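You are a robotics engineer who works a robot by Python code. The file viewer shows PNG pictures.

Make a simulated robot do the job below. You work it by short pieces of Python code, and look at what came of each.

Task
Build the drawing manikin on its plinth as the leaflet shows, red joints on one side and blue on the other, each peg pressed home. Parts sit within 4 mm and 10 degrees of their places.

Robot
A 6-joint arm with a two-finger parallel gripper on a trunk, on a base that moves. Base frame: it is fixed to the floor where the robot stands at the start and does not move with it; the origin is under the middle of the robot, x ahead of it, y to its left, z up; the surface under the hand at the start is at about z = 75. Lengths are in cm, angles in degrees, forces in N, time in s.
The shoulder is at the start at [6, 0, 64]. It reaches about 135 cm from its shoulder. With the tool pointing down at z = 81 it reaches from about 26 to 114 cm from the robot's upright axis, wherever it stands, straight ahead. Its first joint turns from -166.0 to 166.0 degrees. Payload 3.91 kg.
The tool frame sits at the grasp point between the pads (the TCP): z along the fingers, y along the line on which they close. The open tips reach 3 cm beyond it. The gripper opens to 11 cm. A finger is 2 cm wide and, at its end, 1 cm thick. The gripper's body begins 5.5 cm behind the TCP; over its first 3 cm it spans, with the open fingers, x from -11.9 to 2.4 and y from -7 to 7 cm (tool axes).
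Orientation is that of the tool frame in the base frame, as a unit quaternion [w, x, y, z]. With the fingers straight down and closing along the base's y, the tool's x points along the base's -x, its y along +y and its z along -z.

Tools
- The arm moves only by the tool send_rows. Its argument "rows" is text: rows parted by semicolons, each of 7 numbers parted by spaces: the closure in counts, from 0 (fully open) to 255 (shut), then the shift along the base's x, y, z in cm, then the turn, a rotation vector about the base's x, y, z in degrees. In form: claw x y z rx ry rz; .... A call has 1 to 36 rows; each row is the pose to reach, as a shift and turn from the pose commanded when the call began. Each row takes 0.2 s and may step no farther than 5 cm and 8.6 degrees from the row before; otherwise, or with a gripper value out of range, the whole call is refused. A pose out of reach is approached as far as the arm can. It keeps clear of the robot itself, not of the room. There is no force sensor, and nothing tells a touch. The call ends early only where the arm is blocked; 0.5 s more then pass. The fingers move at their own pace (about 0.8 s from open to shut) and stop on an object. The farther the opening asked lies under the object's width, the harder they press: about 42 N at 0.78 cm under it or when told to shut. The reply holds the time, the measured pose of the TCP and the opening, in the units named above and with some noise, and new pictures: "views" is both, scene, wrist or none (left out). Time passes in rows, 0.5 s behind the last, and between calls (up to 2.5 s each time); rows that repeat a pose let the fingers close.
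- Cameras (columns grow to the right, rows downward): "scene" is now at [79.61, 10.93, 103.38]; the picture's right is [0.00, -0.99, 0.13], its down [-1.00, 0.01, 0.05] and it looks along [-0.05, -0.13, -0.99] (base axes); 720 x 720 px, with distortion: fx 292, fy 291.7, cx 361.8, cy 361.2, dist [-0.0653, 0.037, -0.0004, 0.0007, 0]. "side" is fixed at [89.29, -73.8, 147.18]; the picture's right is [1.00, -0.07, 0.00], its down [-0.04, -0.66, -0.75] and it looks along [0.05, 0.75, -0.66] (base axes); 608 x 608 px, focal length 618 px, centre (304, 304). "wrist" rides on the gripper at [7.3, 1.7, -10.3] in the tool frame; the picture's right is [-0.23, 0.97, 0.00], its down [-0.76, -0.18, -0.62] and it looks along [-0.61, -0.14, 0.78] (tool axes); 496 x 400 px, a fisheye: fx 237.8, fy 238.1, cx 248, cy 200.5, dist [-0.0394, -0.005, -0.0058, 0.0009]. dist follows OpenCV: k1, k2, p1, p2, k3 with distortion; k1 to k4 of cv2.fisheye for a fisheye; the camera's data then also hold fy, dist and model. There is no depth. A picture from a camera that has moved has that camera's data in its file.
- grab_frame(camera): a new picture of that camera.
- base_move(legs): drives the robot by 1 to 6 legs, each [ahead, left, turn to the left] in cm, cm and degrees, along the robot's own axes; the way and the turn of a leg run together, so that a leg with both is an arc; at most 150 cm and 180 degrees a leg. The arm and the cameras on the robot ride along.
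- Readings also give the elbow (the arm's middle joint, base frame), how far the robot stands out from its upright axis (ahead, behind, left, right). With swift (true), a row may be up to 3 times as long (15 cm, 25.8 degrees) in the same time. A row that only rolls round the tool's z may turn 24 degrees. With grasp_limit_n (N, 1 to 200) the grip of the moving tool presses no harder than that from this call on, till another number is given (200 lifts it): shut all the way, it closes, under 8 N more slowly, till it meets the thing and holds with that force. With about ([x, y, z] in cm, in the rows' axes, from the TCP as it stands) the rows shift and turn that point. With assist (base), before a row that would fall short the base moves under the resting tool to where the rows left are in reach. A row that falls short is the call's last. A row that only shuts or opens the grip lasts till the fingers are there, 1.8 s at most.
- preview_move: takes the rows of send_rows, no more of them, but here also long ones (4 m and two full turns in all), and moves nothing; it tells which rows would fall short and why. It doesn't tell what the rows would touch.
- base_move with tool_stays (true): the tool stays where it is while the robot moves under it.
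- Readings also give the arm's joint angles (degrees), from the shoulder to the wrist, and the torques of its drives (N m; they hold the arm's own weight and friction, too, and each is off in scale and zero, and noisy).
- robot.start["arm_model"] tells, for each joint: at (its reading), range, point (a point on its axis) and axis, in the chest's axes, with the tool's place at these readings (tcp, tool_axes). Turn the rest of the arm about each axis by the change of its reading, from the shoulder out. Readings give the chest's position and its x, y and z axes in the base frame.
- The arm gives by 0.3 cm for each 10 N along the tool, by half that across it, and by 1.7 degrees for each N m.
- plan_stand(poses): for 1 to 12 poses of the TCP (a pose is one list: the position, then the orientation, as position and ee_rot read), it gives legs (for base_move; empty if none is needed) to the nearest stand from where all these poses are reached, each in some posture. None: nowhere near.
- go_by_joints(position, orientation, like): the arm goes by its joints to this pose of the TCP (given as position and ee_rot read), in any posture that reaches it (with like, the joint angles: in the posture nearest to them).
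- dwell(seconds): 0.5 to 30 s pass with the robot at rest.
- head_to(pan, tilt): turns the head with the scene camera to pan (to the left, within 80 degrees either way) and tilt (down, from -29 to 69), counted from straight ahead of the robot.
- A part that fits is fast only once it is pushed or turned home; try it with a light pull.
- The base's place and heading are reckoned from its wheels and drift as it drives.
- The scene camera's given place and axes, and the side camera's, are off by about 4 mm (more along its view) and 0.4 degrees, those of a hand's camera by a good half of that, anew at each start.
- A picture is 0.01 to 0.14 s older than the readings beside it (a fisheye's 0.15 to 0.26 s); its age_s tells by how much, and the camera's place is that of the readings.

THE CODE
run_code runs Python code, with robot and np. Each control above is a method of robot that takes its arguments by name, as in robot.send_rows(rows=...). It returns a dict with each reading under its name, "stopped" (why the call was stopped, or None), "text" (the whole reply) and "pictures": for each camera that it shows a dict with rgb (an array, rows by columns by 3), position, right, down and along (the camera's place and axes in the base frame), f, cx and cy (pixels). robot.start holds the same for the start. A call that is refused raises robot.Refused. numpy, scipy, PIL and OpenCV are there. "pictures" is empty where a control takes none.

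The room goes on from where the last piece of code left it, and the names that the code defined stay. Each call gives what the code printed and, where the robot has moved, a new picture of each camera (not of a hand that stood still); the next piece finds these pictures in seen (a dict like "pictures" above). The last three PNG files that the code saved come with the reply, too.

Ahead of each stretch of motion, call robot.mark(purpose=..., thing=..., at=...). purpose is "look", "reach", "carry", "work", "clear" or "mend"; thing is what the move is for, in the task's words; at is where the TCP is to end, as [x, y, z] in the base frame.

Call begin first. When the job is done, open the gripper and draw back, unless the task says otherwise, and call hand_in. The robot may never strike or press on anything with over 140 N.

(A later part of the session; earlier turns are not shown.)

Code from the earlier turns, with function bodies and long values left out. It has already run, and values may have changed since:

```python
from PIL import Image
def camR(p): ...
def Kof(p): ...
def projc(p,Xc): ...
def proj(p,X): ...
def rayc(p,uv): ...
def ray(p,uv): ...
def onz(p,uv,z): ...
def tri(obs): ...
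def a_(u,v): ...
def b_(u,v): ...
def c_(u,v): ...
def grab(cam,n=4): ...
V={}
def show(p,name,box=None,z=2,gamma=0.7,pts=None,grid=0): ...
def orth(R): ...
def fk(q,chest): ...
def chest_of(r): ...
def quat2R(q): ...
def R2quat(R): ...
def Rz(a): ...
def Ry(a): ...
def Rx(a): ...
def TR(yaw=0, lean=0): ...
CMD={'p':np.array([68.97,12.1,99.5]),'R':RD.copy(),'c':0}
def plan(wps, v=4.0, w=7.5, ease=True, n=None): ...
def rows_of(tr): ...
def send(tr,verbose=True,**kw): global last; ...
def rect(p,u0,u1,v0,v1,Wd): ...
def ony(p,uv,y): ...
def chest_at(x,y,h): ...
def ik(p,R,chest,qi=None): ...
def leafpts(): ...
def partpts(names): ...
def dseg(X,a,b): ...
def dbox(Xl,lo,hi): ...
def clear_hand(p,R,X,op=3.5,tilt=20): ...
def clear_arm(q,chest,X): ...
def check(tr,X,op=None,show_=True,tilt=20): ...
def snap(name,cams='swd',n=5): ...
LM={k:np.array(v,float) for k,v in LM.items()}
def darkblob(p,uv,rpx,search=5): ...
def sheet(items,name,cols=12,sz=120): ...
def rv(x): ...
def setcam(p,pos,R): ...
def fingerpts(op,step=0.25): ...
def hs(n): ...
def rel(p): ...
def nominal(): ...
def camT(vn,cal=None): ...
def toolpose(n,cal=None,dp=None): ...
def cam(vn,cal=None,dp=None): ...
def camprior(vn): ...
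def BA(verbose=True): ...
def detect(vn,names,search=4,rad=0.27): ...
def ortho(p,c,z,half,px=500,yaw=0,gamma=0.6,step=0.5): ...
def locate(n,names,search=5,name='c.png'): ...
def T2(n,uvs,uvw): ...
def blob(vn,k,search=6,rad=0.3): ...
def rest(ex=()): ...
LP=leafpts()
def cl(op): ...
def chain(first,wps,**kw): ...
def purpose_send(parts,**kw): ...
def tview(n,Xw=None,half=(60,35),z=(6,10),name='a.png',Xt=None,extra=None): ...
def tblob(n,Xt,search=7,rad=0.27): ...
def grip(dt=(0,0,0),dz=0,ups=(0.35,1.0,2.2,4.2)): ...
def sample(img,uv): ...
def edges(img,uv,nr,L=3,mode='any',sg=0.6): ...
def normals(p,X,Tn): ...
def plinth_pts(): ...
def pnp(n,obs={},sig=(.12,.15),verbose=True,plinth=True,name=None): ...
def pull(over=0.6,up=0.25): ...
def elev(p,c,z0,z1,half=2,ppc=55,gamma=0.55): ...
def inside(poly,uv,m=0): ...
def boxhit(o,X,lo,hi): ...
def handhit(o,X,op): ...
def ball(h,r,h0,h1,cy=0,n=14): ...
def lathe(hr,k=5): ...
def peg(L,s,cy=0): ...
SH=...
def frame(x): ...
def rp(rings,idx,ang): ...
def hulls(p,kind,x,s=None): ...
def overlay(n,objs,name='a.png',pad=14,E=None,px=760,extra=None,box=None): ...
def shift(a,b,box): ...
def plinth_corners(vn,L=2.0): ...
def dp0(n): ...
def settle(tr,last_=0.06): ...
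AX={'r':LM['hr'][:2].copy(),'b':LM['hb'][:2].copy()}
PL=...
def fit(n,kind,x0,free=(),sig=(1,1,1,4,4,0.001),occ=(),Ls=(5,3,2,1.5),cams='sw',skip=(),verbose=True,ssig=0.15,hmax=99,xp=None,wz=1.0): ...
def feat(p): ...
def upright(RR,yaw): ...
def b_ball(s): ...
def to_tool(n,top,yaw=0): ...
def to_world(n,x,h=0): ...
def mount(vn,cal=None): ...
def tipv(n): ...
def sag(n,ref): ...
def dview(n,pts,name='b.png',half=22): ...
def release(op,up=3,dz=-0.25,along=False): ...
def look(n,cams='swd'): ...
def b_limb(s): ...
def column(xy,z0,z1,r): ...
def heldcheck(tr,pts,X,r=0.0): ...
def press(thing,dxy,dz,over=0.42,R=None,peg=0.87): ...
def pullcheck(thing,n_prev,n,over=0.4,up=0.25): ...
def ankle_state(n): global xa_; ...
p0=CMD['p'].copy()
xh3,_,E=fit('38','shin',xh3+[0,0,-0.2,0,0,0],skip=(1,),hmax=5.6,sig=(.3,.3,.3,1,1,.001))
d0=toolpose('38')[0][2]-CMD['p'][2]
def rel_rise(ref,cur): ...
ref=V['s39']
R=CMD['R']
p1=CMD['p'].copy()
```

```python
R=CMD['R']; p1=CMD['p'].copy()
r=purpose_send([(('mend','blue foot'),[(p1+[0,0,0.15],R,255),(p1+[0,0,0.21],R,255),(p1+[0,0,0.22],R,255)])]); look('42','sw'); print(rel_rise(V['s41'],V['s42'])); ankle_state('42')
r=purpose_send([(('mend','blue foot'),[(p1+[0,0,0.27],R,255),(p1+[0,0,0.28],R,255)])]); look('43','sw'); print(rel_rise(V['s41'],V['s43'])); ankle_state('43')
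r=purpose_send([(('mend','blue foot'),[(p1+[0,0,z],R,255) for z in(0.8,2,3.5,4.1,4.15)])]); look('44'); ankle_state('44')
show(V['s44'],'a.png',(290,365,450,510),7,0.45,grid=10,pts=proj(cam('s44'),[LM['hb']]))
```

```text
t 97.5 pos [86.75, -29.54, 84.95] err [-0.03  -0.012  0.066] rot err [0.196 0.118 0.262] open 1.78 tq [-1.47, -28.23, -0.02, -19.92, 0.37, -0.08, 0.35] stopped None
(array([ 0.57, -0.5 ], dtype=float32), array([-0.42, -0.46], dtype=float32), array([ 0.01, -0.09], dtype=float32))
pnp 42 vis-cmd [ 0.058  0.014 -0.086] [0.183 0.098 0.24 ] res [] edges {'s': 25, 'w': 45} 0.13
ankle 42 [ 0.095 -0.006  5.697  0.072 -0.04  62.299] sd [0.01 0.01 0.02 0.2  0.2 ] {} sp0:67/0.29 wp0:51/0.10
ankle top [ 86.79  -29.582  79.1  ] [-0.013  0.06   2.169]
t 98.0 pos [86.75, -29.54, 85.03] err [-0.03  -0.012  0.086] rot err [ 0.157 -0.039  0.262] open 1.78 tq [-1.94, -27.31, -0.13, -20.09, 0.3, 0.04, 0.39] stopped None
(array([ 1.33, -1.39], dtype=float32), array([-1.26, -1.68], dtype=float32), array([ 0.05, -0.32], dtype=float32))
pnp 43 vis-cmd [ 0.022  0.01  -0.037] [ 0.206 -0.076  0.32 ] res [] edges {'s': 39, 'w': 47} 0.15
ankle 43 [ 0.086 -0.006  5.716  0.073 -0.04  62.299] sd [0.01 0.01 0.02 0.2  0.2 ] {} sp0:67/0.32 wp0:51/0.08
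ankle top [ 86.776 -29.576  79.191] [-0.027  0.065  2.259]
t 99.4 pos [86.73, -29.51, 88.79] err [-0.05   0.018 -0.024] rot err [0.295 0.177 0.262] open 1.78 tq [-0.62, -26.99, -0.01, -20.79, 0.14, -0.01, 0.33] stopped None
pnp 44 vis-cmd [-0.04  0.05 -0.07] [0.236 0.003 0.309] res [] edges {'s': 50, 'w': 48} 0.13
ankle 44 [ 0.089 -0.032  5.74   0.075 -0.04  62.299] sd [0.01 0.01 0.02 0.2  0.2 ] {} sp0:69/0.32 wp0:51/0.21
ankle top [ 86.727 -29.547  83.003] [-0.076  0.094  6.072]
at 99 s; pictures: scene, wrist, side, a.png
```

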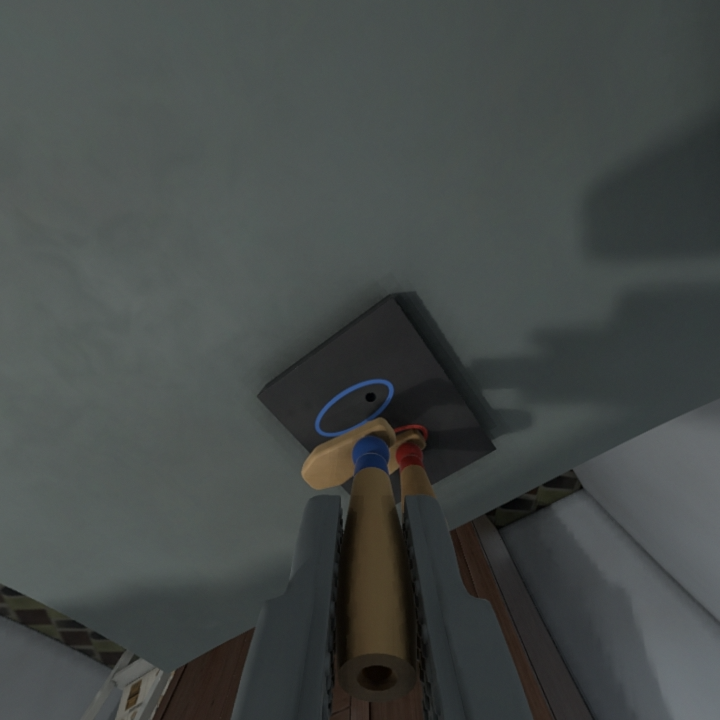

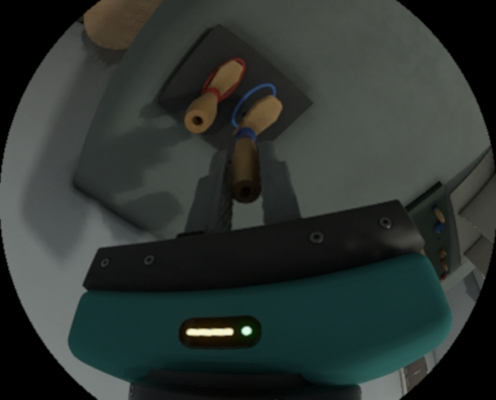

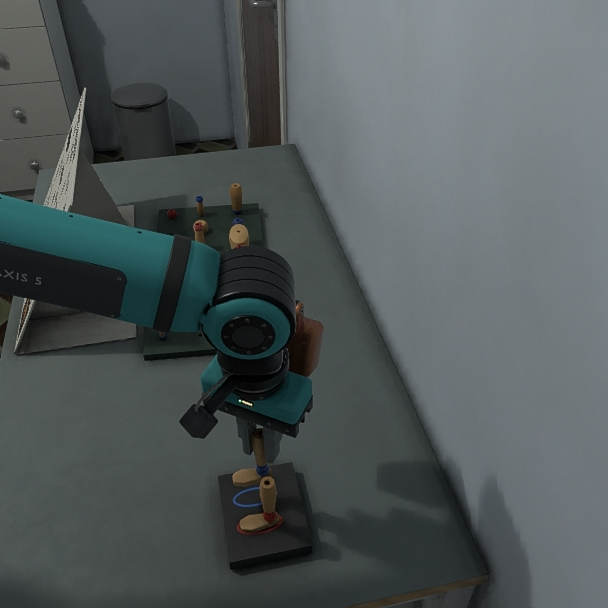

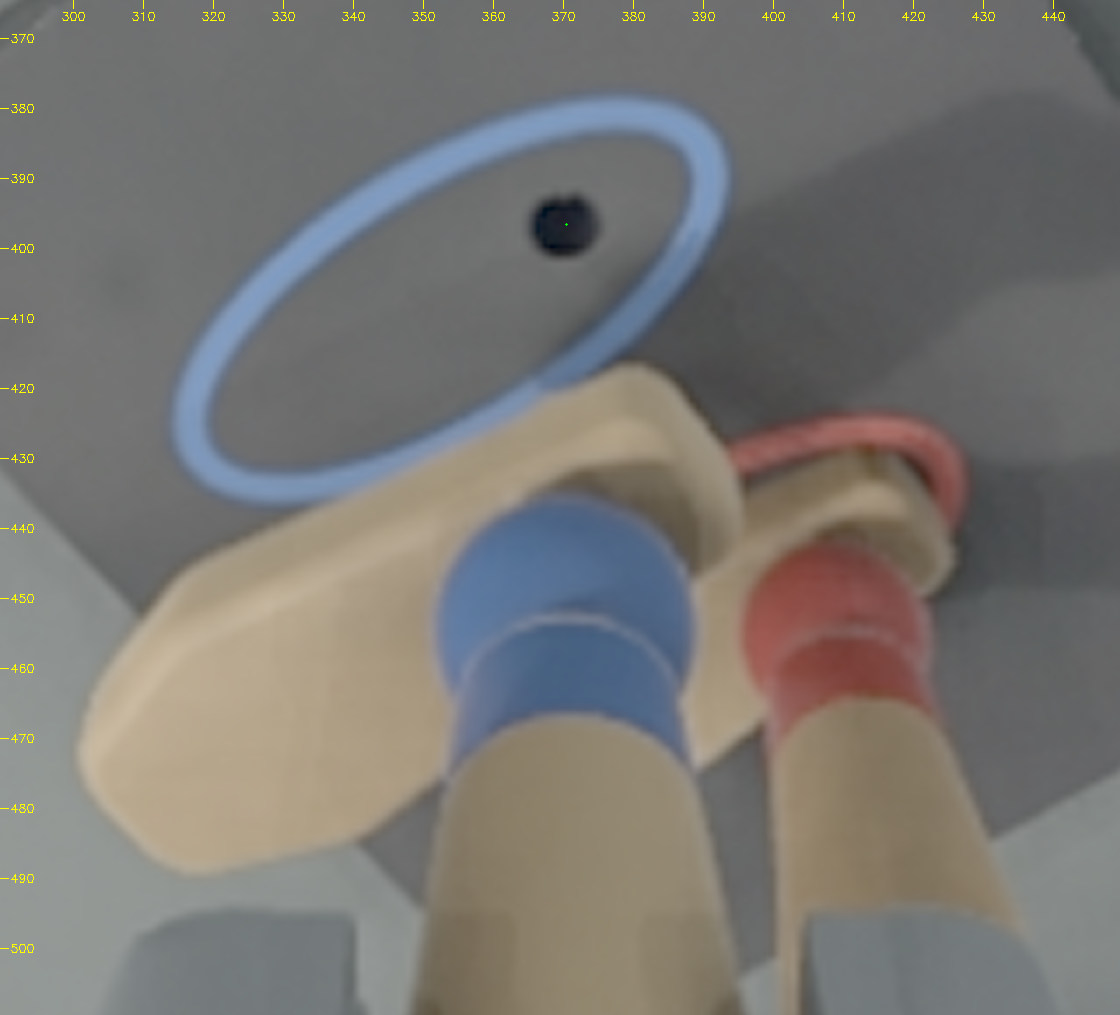

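```python
R=CMD['R']; p0=CMD['p']+[0.02,-0.02,0]; dz=6.072-2.115+0.07
r=purpose_send([(('mend','blue foot'),[(p0-[0,0,z],R,255) for z in(0.9,2.0,2.8,3.15,3.45,3.75,4.05,4.35,4.6,4.75)])]); look('45'); ankle_state('45')
ref=V['s45']; d0=toolpose('45')[0][2]-CMD['p'][2]; p1=CMD['p'].copy()
r=purpose_send([(('mend','blue foot'),[(p1+[0,0,z],R,255) for z in(d0*0.7,d0+0.1,d0+0.15,d0+0.155)])]); look('46','sw'); print(rel_rise(ref,V['s46'])); ankle_state('46')
```

```text
t 101.6 pos [86.77, -29.57, 84.79] err [-0.03  -0.022  0.726] rot err [ 0.413 -0.019  0.262] open 1.78 tq [-1.88, -18.06, -0.12, -11.92, 0.05, -0.5, 0.41] stopped None
pnp 45 vis-cmd [ 0.065 -0.025  0.69 ] [ 0.349 -0.03   0.252] res [] edges {'s': 26, 'w': 43} 0.13
ankle 45 [ 0.096  0.016  5.706  0.076 -0.039 62.299] sd [0.01 0.01 0.02 0.2  0.2 ] {} sp0:68/0.32 wp0:47/0.08
ankle top [ 86.809 -29.616  79.047] [0.006 0.025 2.116]
t 102.5 pos [86.8, -29.66, 85.0] err [-0.    -0.112  0.091] rot err [0.511 0.04  0.419] open 1.78 tq [-0.47, -27.42, -0.24, -19.76, 0.0, 0.0, 0.34] stopped None
(array([ 1.8 , -2.58], dtype=float32), array([-1.77, -2.79], dtype=float32), array([ 0.08, -0.34], dtype=float32))
pnp 46 vis-cmd [ 0.014 -0.017  0.032] [ 0.298 -0.143  0.331] res [] edges {'s': 41, 'w': 46} 0.18
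ankle 46 [ 0.097  0.013  5.707  0.078 -0.039 62.299] sd [0.01 0.01 0.02 0.2  0.2 ] {} sp0:68/0.30 wp0:50/0.10
ankle top [ 86.771 -29.615  79.234] [-0.031  0.026  2.302]
at 103 s; pictures: scene, wrist, side
```

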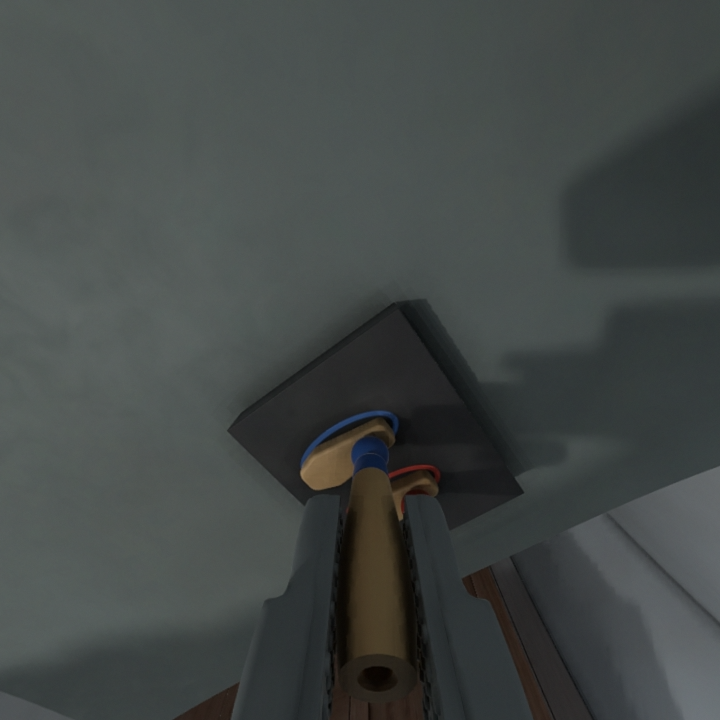

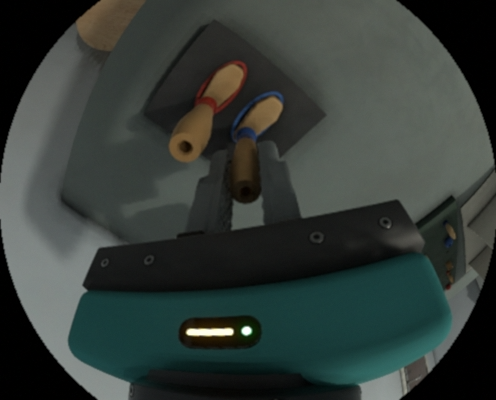

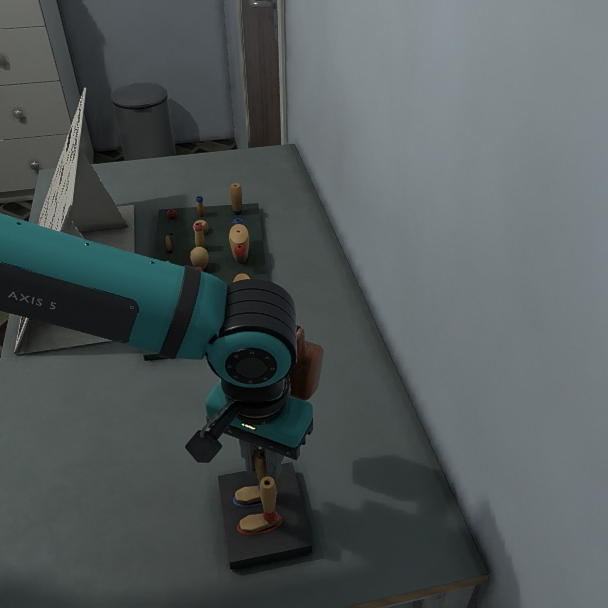

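```python
R=TR(8.6,28); ballc=np.r_[AX['b'],LM['hb'][2]+1.52]; p=ballc-R@[0.1,0,2.25]-[0.03,-0.02,0.08]; print(p)
rl=release(2.8,3.3,dz=-0.24); rl=[(rl[0][0],rl[0][1],255)]+rl
u=-R[:,2]
tr=settle(chain(rl,[(CMD['p']+[-2.5,-0.3,5.2],TR(45,8)),(p+u*8+[-1.2,0,0],R,cl(2.6)),(p+u*3.5,R,None,2.2),(p,R,None,1.3)]))
B=np.vstack([np.array([(xy[0]+r*np.cos(a),xy[1]+r*np.sin(a),z) for a in np.arange(16)*np.pi/8 for z,r in zip(np.linspace(85.55,79.15,14),np.interp(np.linspace(0,6.4,14),[0,0.9,1.8,2.7,3.8,6.4],[.77,.92,.97,.93,.82,.6]))]) for xy in AX.values()])
def fingers_clear(tr,X):
    o=[]
    for q,Q,c in tr:
        op=11.05*(1-c/255); Xl=(X-q)@Q; Xl[:,1]=np.abs(Xl[:,1]); o.append(min(dbox(Xl,(-1,op/2,0.7),(1,op/2+1.1,3)).min(),dbox(Xl,(-1,op/2,-5.5),(1,op/2+1.65,0.7)).min()))
    return np.round(o,2)
print(fingers_clear(tr[2:],B)); check(tr[2:],B); check(tr,LP)
print(robot.preview_move(rows=rows_of(tr))['text'])
```

```text
[ 85.82  -29.775  80.405]
[0.39 0.39 0.5  0.16 1.08 1.65 1.78 1.93 2.2  2.54 2.84 2.96 2.06 0.79 0.53 0.2  0.11 0.13 0.13]
rows 19 {'fore': 17.9, 'wrist': 11.9, 'body': 1.1, 'neck': 4.4, 'wcam': 6.9, 'scam': 2.0, 'brk': 6.6, 'fing': 0.2} q end [  4.  -2.   0. 124.  12.  31. -21.] j6 max 70.0 j7 -64.0 -21.0
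rows 21 {'fore': 28.6, 'wrist': 28.8, 'body': 28.9, 'neck': 31.6, 'wcam': 31.4, 'scam': 33.6, 'brk': 34.0, 'fing': 34.9} q end [  4.  -2.   0. 124.  12.  31. -21.] j6 max 70.0 j7 -64.0 -21.0
every row is in reach
at 103 s; pictures: scene, wrist, side
```

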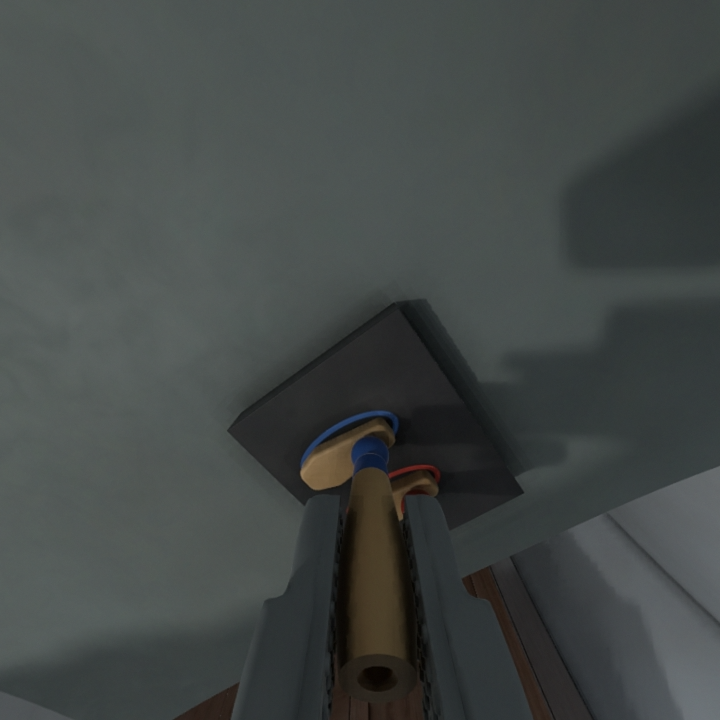

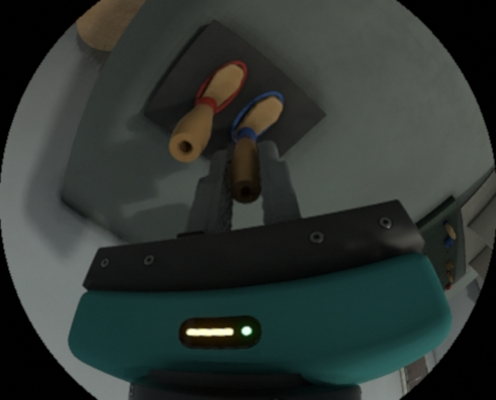

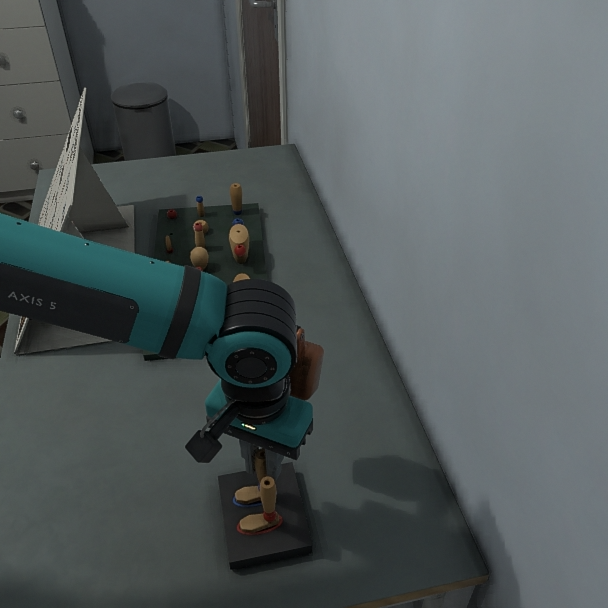

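```python
R=TR(8.6,38); p=ballc-R@[-0.05,0,2.35]-[0.03,-0.02,0.03]; u=-R[:,2]
print('lowest corner over plinth',(p+R@[1,0,3])[2]-LM['hb'][2])
rl=release(2.8,4.4,dz=-0.24); rl=[(rl[0][0],rl[0][1],255)]+rl
tr=settle(chain(rl,[(CMD['p']+[-3.5,-0.4,5.2],TR(42,12)),(p+u*7.5+[-0.8,0,0],R,cl(2.5)),(p+u*3.5,R,None,2.2),(p+u*1.0,R,None,1.3)]))
fc=fingers_clear(tr[2:]+[(p,R,cl(2.4))],B); print(fc); check(tr[2:]+[(p,R,cl(2.4))],B); check(tr+[(p,R,cl(2.4))],PL[:-2])
print(robot.preview_move(rows=rows_of(tr))['text'])
if fc.min()>0.35:
    r=purpose_send([(('mend','blue foot'),tr)]); look('47'); pgrip=p
    t,Rt=pnp('47',{}); bt=(ballc-t)@Rt; print('ball in tool',bt); tview('47',Xt=bt,half=(75,45))
```

```text
lowest corner over plinth 0.33134846106368343
[0.39 0.39 0.78 0.87 1.34 1.71 2.   2.27 2.58 2.95 3.3  3.47 2.94 1.29 0.63 0.56 0.55 0.55 0.37]
rows 19 {'fore': 18.5, 'wrist': 12.8, 'body': 2.3, 'neck': 5.5, 'wcam': 8.3, 'scam': 1.6, 'brk': 7.3, 'fing': 0.4} q end [  5.  -4.   0. 129.  25.  20. -35.] j6 max 71.0 j7 -64.0 -31.0
rows 21 {'fore': 22.4, 'wrist': 16.7, 'body': 6.3, 'neck': 9.6, 'wcam': 9.7, 'scam': 10.3, 'brk': 12.3, 'fing': 0.4} q end [  5.  -4.   0. 129.  25.  20. -35.] j6 max 71.0 j7 -64.0 -31.0
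every row is in reach
t 106.9 pos [84.7, -29.97, 81.25] err [ 0.001 -0.026  0.22 ] rot err [-0.154 -0.044 -0.043] open 2.57 tq [-1.34, -15.55, -0.1, -19.33, 0.2, -0.92, 0.32] stopped None
pnp 47 vis-cmd [-0.014  0.055  0.095] [-0.212 -0.316  0.024] res [] edges {'s': 48, 'w': 57} 0.5
ball in tool [-0.018 -0.069  3.422]
at 107 s; pictures: scene, wrist, side, a.png
```

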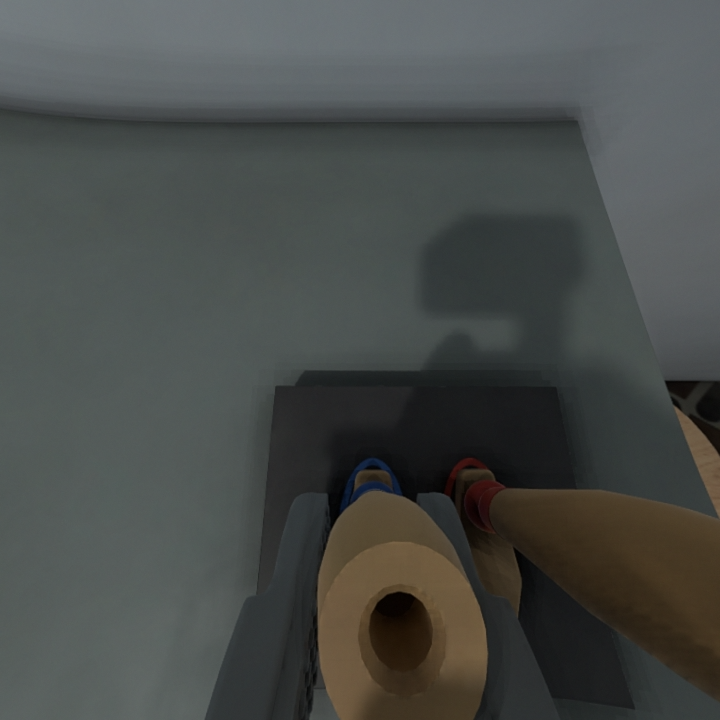

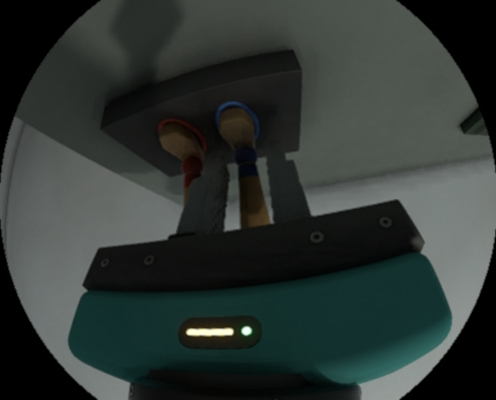

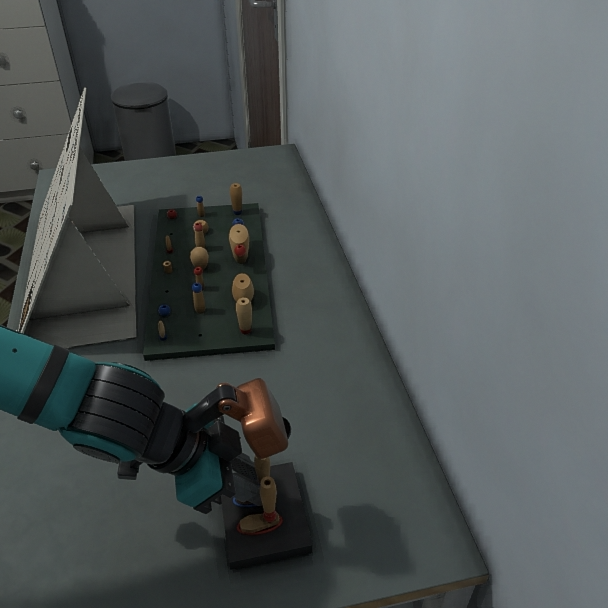

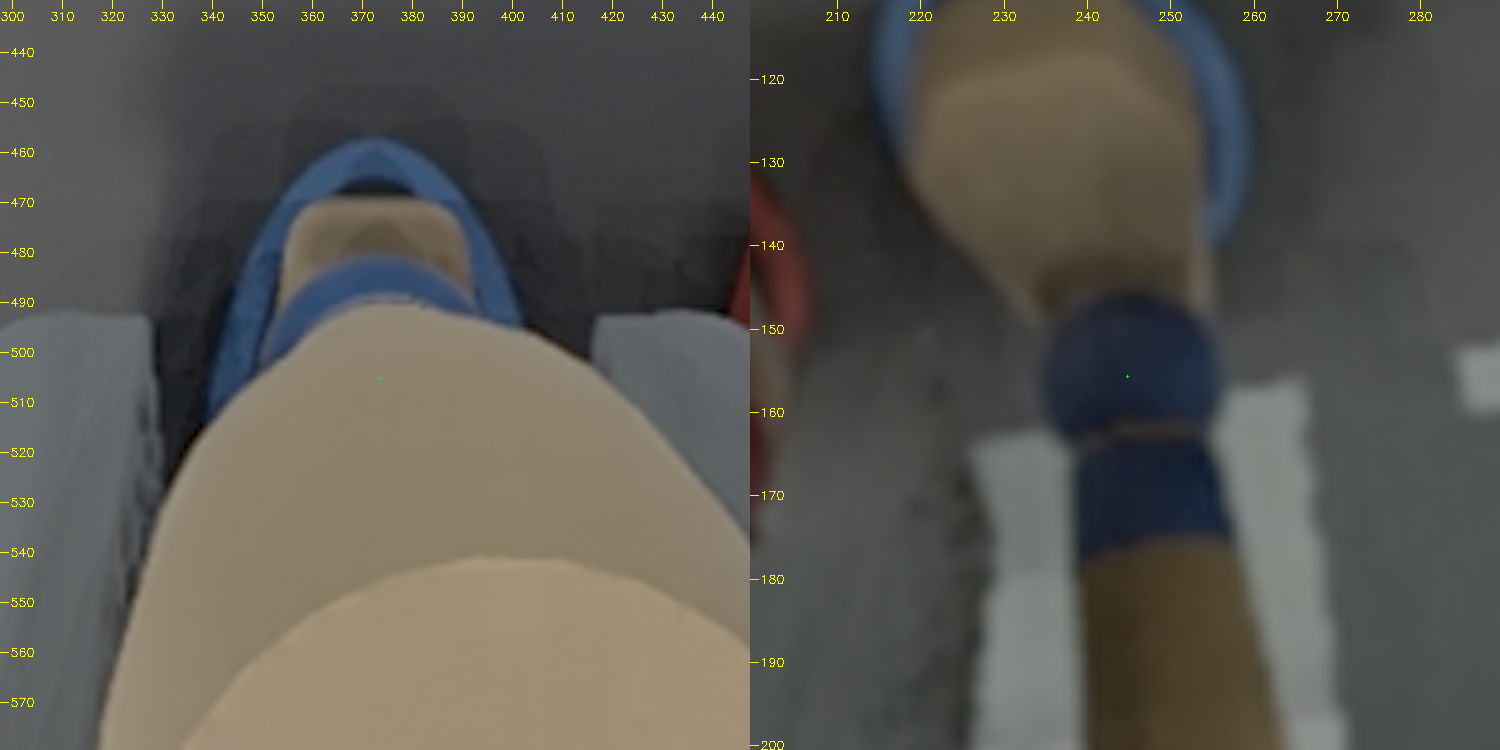

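```python
R=CMD['R']; p=CMD['p']+R@[0.03,-0.07,1.05]
tr=[(CMD['p']+R@[0.02,-0.06,0.6],R,cl(2.4)),(p,R,cl(2.3)),(p,R,cl(2.1))]+[(p,R,255)]*3
r=purpose_send([(('mend','blue foot'),tr)],grasp_limit_n=40); look('48'); pseat=p.copy()
r=purpose_send([(('mend','blue foot'),[(p+[0,0,z],R,255) for z in(0.3,0.8,1.25,1.3)])]); look('49')
for n in('48','49'): pnp(n,{})
Image.fromarray(np.hstack([show(V[k],None,(165,85,285,225),6,0.5,grid=10,pts=proj(cam(k),[LM['hb']])) for k in('w48','w49')])).save('a.png')
print(shift(V['s48'],V['s49'],(300,560,520,715)),shift(V['w48'],V['w49'],(225,105,262,215)))
```

```text
t 108.8 pos [85.34, -29.82, 80.29] err [0.015 0.101 0.105] rot err [-0.135 -0.297 -0.041] open 1.53 tq [-1.01, -17.11, -0.1, -19.66, 0.11, -0.86, 0.32] stopped None
t 109.9 pos [85.25, -30.0, 81.56] err [-0.075 -0.079  0.075] rot err [-0.164 -0.408  0.065] open 1.53 tq [-0.44, -17.29, -0.1, -20.29, 0.1, -0.92, 0.38] stopped None
pnp 48 vis-cmd [0.    0.079 0.082] [-0.104 -0.412  0.056] res [] edges {'s': 49, 'w': 57} 0.14
pnp 49 vis-cmd [-0.001  0.014 -0.007] [-0.075 -0.506  0.022] res [] edges {'s': 48, 'w': 61} 0.16
(array([-0.31, -0.26], dtype=float32), 0.927) (array([ 0.02, -0.81], dtype=float32), 0.853)
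at 110 s; pictures: scene, wrist, side, a.png
```

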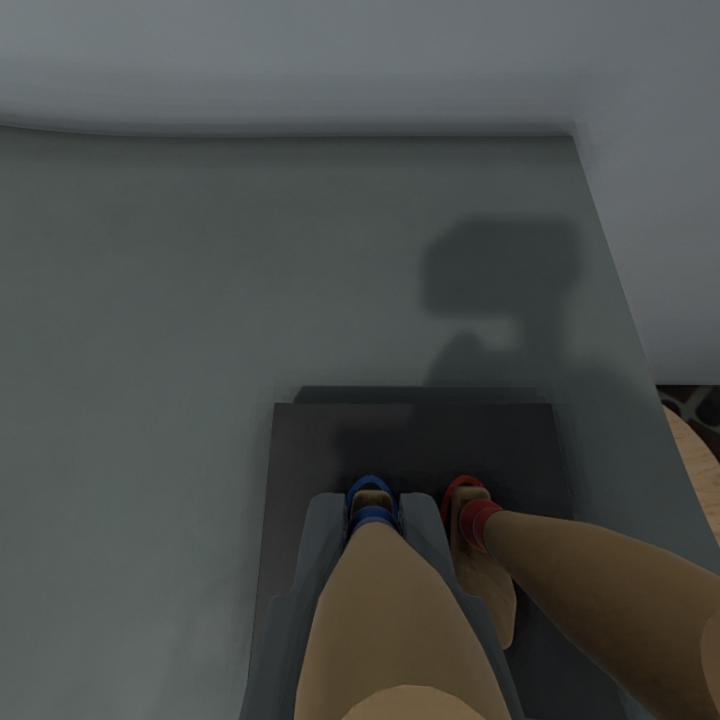

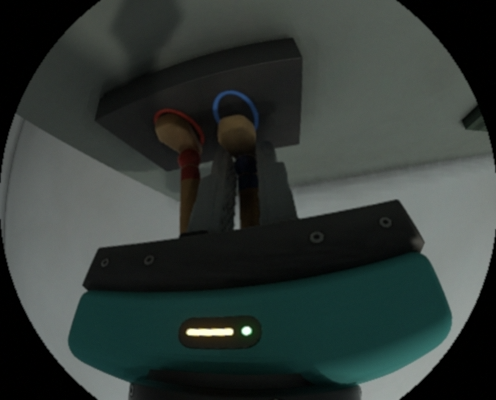

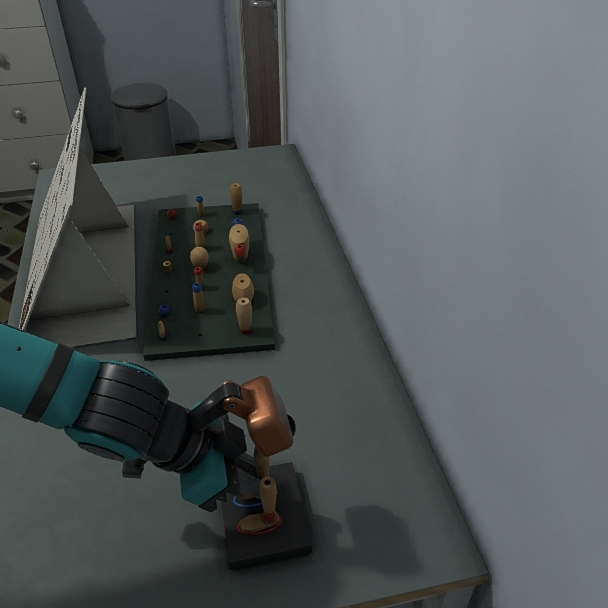

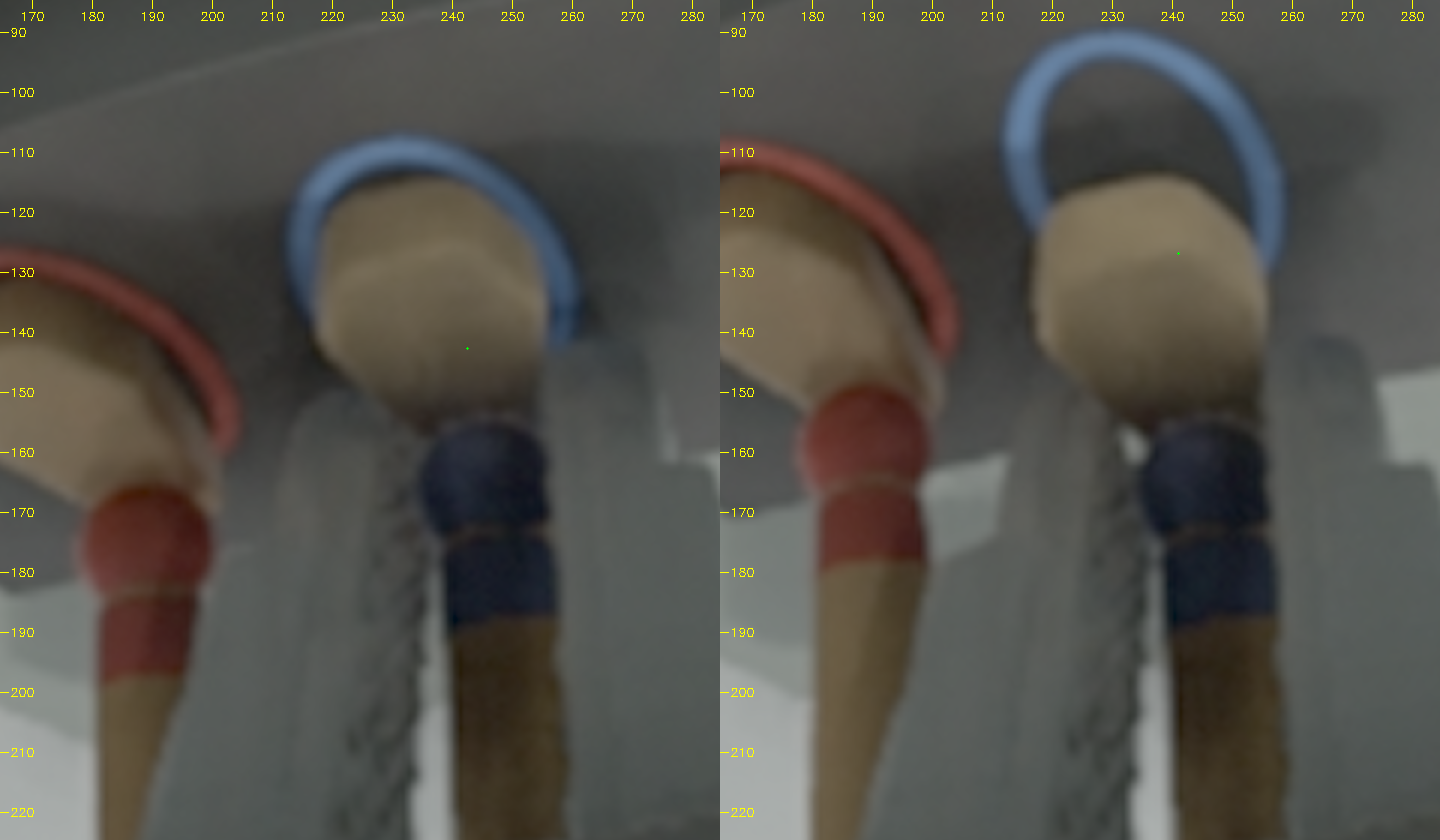

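```python
R=CMD['R']; ps=pseat+[0,0.05,0.07]
tr=[(ps+[0,0,z],R,255) for z in(0.95,0.65,0.35,0.05)]+[(ps+np.array([0.16,0.025,-0.88])*a,R,255) for a in(0.3,0.65,0.95,1.0)]
r=purpose_send([(('mend','blue foot'),tr)]); look('50'); t50,_=pnp('50',{}); print(t50-toolpose('48')[0])
pn=t50.copy()
tr=[(pn+np.array([0.16,0.025,-0.88])*0.3,R,255),(pn+[-0.02,0,0.1],R,255),(pn+[-0.03,0,0.17],R,255),(pn+[-0.03,0,0.175],R,255)]
r=purpose_send([(('mend','blue foot'),tr)]); look('51'); t51,_=pnp('51',{}); print(t51-t50)
print(shift(V['w50'],V['w51'],(160,120,205,200)),shift(V['w50'],V['w51'],(225,115,262,215)))
Image.fromarray(np.hstack([show(V[k],None,(165,85,285,225),6,0.5,grid=10) for k in('w50','w51')])).save('a.png')
```

```text
t 111.6 pos [85.33, -29.84, 80.12] err [-0.155  0.006  0.745] rot err [ 0.053 -0.901  0.252] open 1.53 tq [0.31, -4.9, -0.15, -8.0, -0.56, 0.92, 0.45] stopped None
pnp 50 vis-cmd [-0.153 -0.035  0.768] [ 0.042 -0.793  0.136] res [] edges {'s': 50, 'w': 56} 0.16
[ 0.007 -0.039 -0.124]
t 112.5 pos [85.35, -29.84, 80.12] err [ 0.048  0.041 -0.197] rot err [-0.082 -0.548  0.215] open 1.51 tq [-0.2, -20.29, -0.01, -20.47, -0.03, -0.72, 0.39] stopped None
pnp 51 vis-cmd [ 0.045  0.012 -0.179] [-0.048 -0.527  0.094] res [] edges {'s': 49, 'w': 57} 0.13
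[ 0.015  0.012 -0.004]
(array([-0.01,  0.05], dtype=float32), 0.999) (array([0.06, 0.03], dtype=float32), 0.996)
at 113 s; pictures: scene, wrist, side, a.png
```

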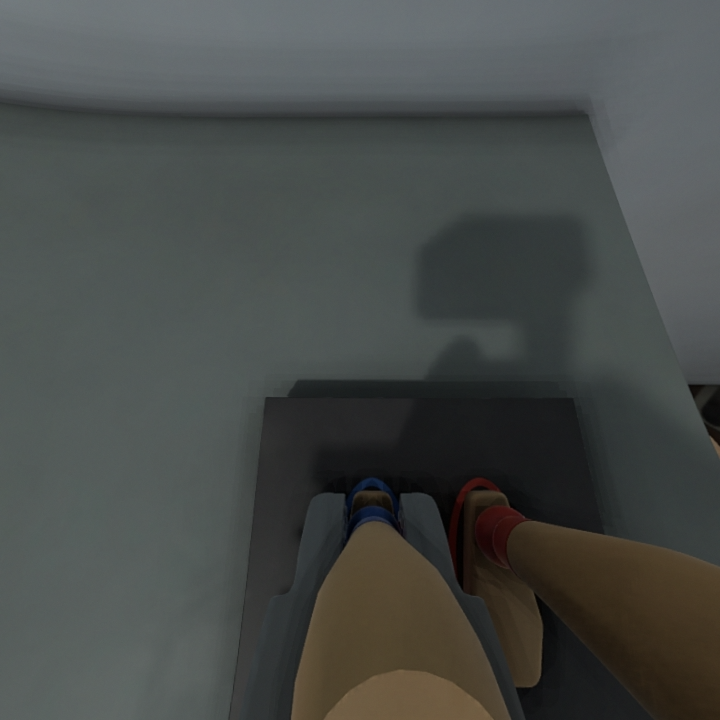

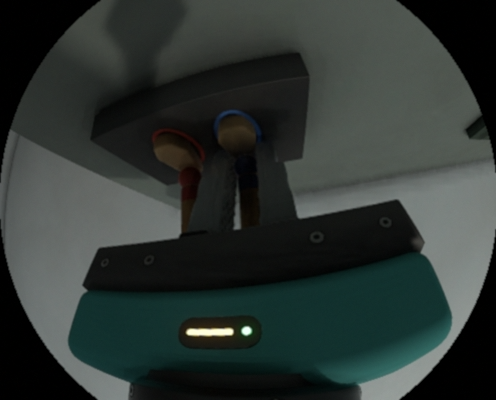

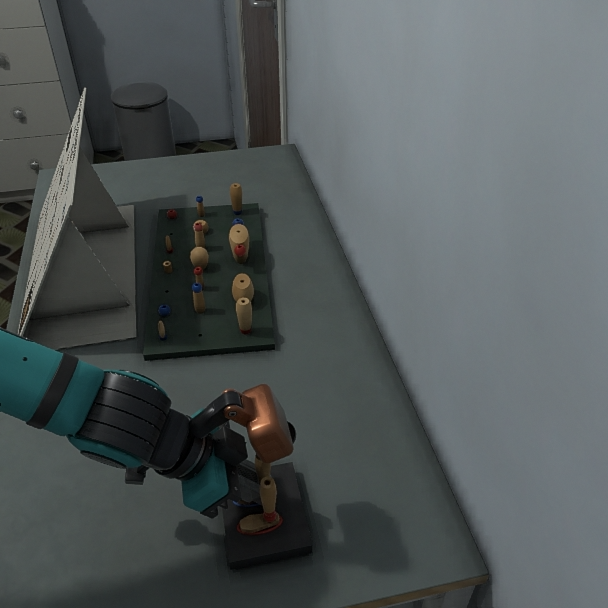

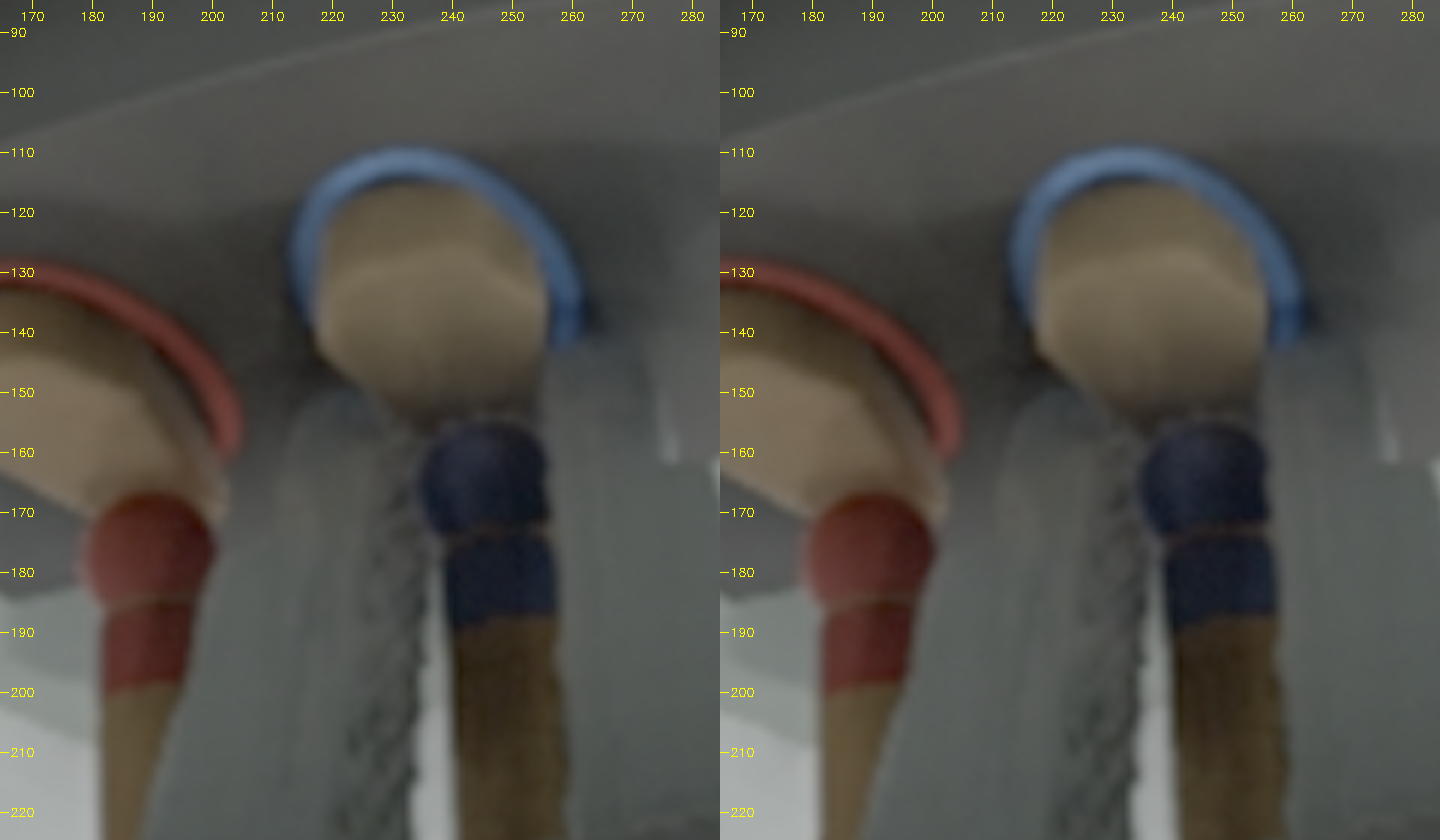

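```python
R=CMD['R']; p1=CMD['p'].copy()
r=purpose_send([(('mend','blue foot'),[(p1+[0,0,0.1],R,255),(p1+[0,0,0.115],R,255)])]); look('52'); t52,_=pnp('52',{}); print(t52-t50)
print(shift(V['w50'],V['w52'],(160,120,205,200)),shift(V['w50'],V['w52'],(225,115,262,215)))
for n in('47','48','52'):
    o=[]
    for k in 'rb':
        x0=to_tool(n,np.r_[AX[k],85.5]); xs,_,E=fit(n,'shin',x0,sig=(.15,.15,.3,.4,.4,.001),skip=(1,),verbose=False,cams='w' if n!='47' else 'sw',Ls=(3,2,1.5)); o.append(to_world(n,xs,5.4)[0])
    print(n,'band edge red, blue',*o)
```

```text
t 113.1 pos [85.35, -29.84, 80.12] err [ 0.048  0.041 -0.312] rot err [-0.045 -0.545  0.107] open 1.51 tq [-0.86, -21.08, -0.1, -22.93, 0.26, -1.34, 0.27] stopped None
pnp 52 vis-cmd [ 0.044  0.014 -0.295] [-0.057 -0.477  0.041] res [] edges {'s': 49, 'w': 56} 0.14
[ 0.014  0.014 -0.005]
(array([-0.03,  0.07], dtype=float32), 0.998) (array([0.05, 0.  ], dtype=float32), 0.996)
47 band edge red, blue [ 87.362 -33.39   80.108] [ 86.785 -29.641  80.214]
48 band edge red, blue [ 87.454 -33.407  80.066] [ 87.069 -29.624  80.135]
52 band edge red, blue [ 87.467 -33.411  80.064] [ 87.063 -29.636  80.014]
at 113 s; pictures: scene, wrist, side
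```

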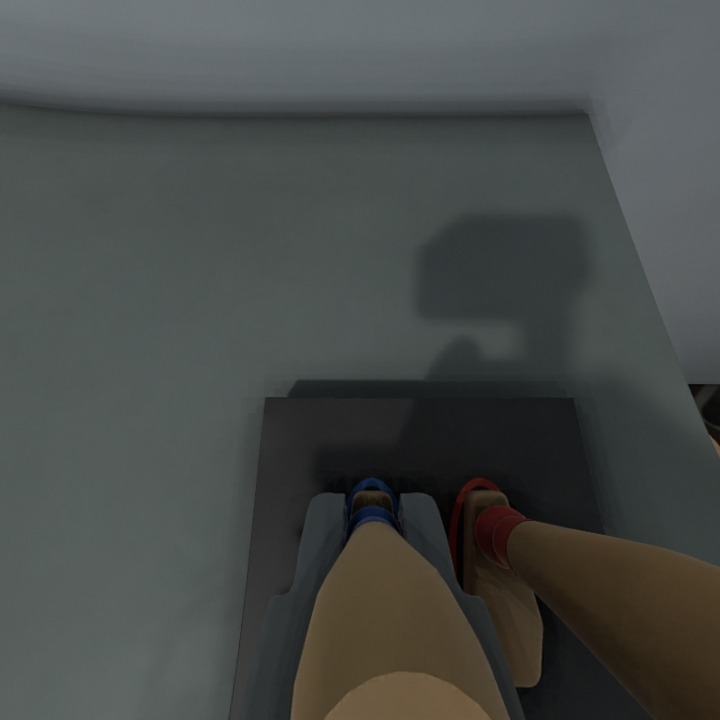

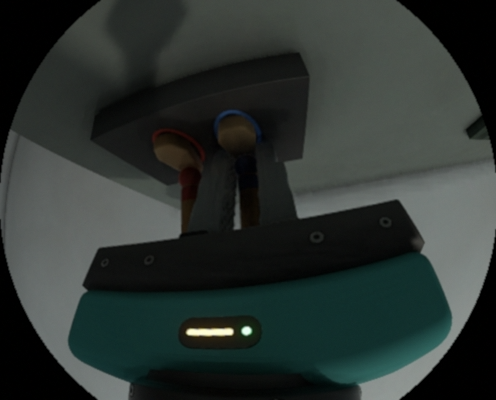

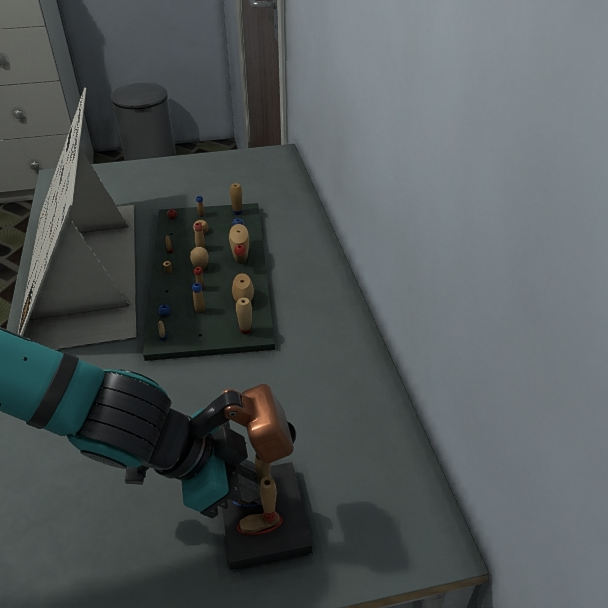

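```python
def b_knee(s):
    rt=np.sqrt(max(s['rb']**2-s['hc']**2,0.01))
    return [ball(s['hc'],s['rb'],0,s['L'],n=26),peg(s['L'],s)],[((0,0,0,s['ch'],s['ch']),'all','s'),((0,0,0,rt,rt),'near','s')]
SH['knee']=(b_knee,dict(rb=0.97,hc=0.84,L=1.68,pl=0.87))
BUILT=[B]
R=TR(8,-4); kc=np.r_[LM['redknee'][:2],77.22]; p=kc-R@[0,0,2.42]-[0.05,-0.05,0.08]
rl=release(2.4,3.0,dz=-0.27,along=True); u=-CMD['R'][:,2]
tr=settle(chain(rl,[(CMD['p']+u*7.5+[0,0,0.5],None),((77,-14,89),TR(8,15),cl(3.1)),((73.5,14,88.5),TR(8,-2)),(p+[0.9,-1.5,6],R),(p+[0.1,0,2.6],R,None,2.5),(p,R,None,1.5)]))
check(tr,LP); check(tr,rest(['redknee'])); print(fingers_clear(tr[1:10],B))
r=purpose_send([(('clear','blue foot'),tr[:4]),(('reach','red knee'),tr[4:])],grasp_limit_n=16); look('53')
x,s,E=fit('53','knee',to_tool('53',LM['redknee']+[0,0,0.1]),free=('rb','hc'),sig=(1,1,1,0.4,0.4,0.001),skip=(1,),Ls=(8,4,2,1.5),ssig=0.05); x53=x
overlay('53',[('knee',x,s)],pad=25); print(to_world('53',x)[0],LM['redknee'],'centre in tool',frame(x)[0]+frame(x)[1][:,2]*s['hc'])
```

```text
rows 29 {'fore': 1.8, 'wrist': 7.4, 'body': 8.7, 'neck': 8.0, 'wcam': 1.7, 'scam': 16.6, 'brk': 11.4, 'fing': 7.9} q end [-54.  22.   0.  91.   3.  70.  45.] j6 max 75.0 j7 -35.0 45.0
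rows 29 {'fore': 18.5, 'wrist': 14.8, 'body': 4.7, 'neck': 8.0, 'wcam': 10.7, 'scam': 1.5, 'brk': 7.0, 'fing': 2.9} q end [-54.  22.   0.  91.   3.  70.  45.] j6 max 75.0 j7 -35.0 45.0
[ 0.32  0.54  0.7   1.35  3.04  3.91  5.4   8.83 12.86]
t 114.5 pos [83.35, -30.18, 82.56] err [-0.126 -0.023  0.034] rot err [-0.064 -0.292  0.105] open 2.38 tq [-1.14, -14.55, -0.11, -20.16, 0.1, -0.81, 0.37] stopped None
t 120.5 pos [69.17, 36.57, 79.63] err [ 0.041 -0.066  0.076] rot err [ 0.065 -0.089  0.259] open 3.12 tq [-1.08, -45.24, -0.08, -19.97, -0.06, -0.01, 0.38] stopped None
knee 53 [-0.1    0.026  1.518 -0.159  1.16   8.264] sd [0.01 0.   0.01 0.27 0.41] {'rb': 0.967, 'hc': 0.884} sp0:106/0.16 sc0:27/0.30 sc1:12/0.18 wp0:97/0.19
[69.136 36.609 78.045] [69.012 36.563 77.907] centre in tool [-0.082  0.029  2.402]
at 121 s; pictures: scene, wrist, side, a.png
```

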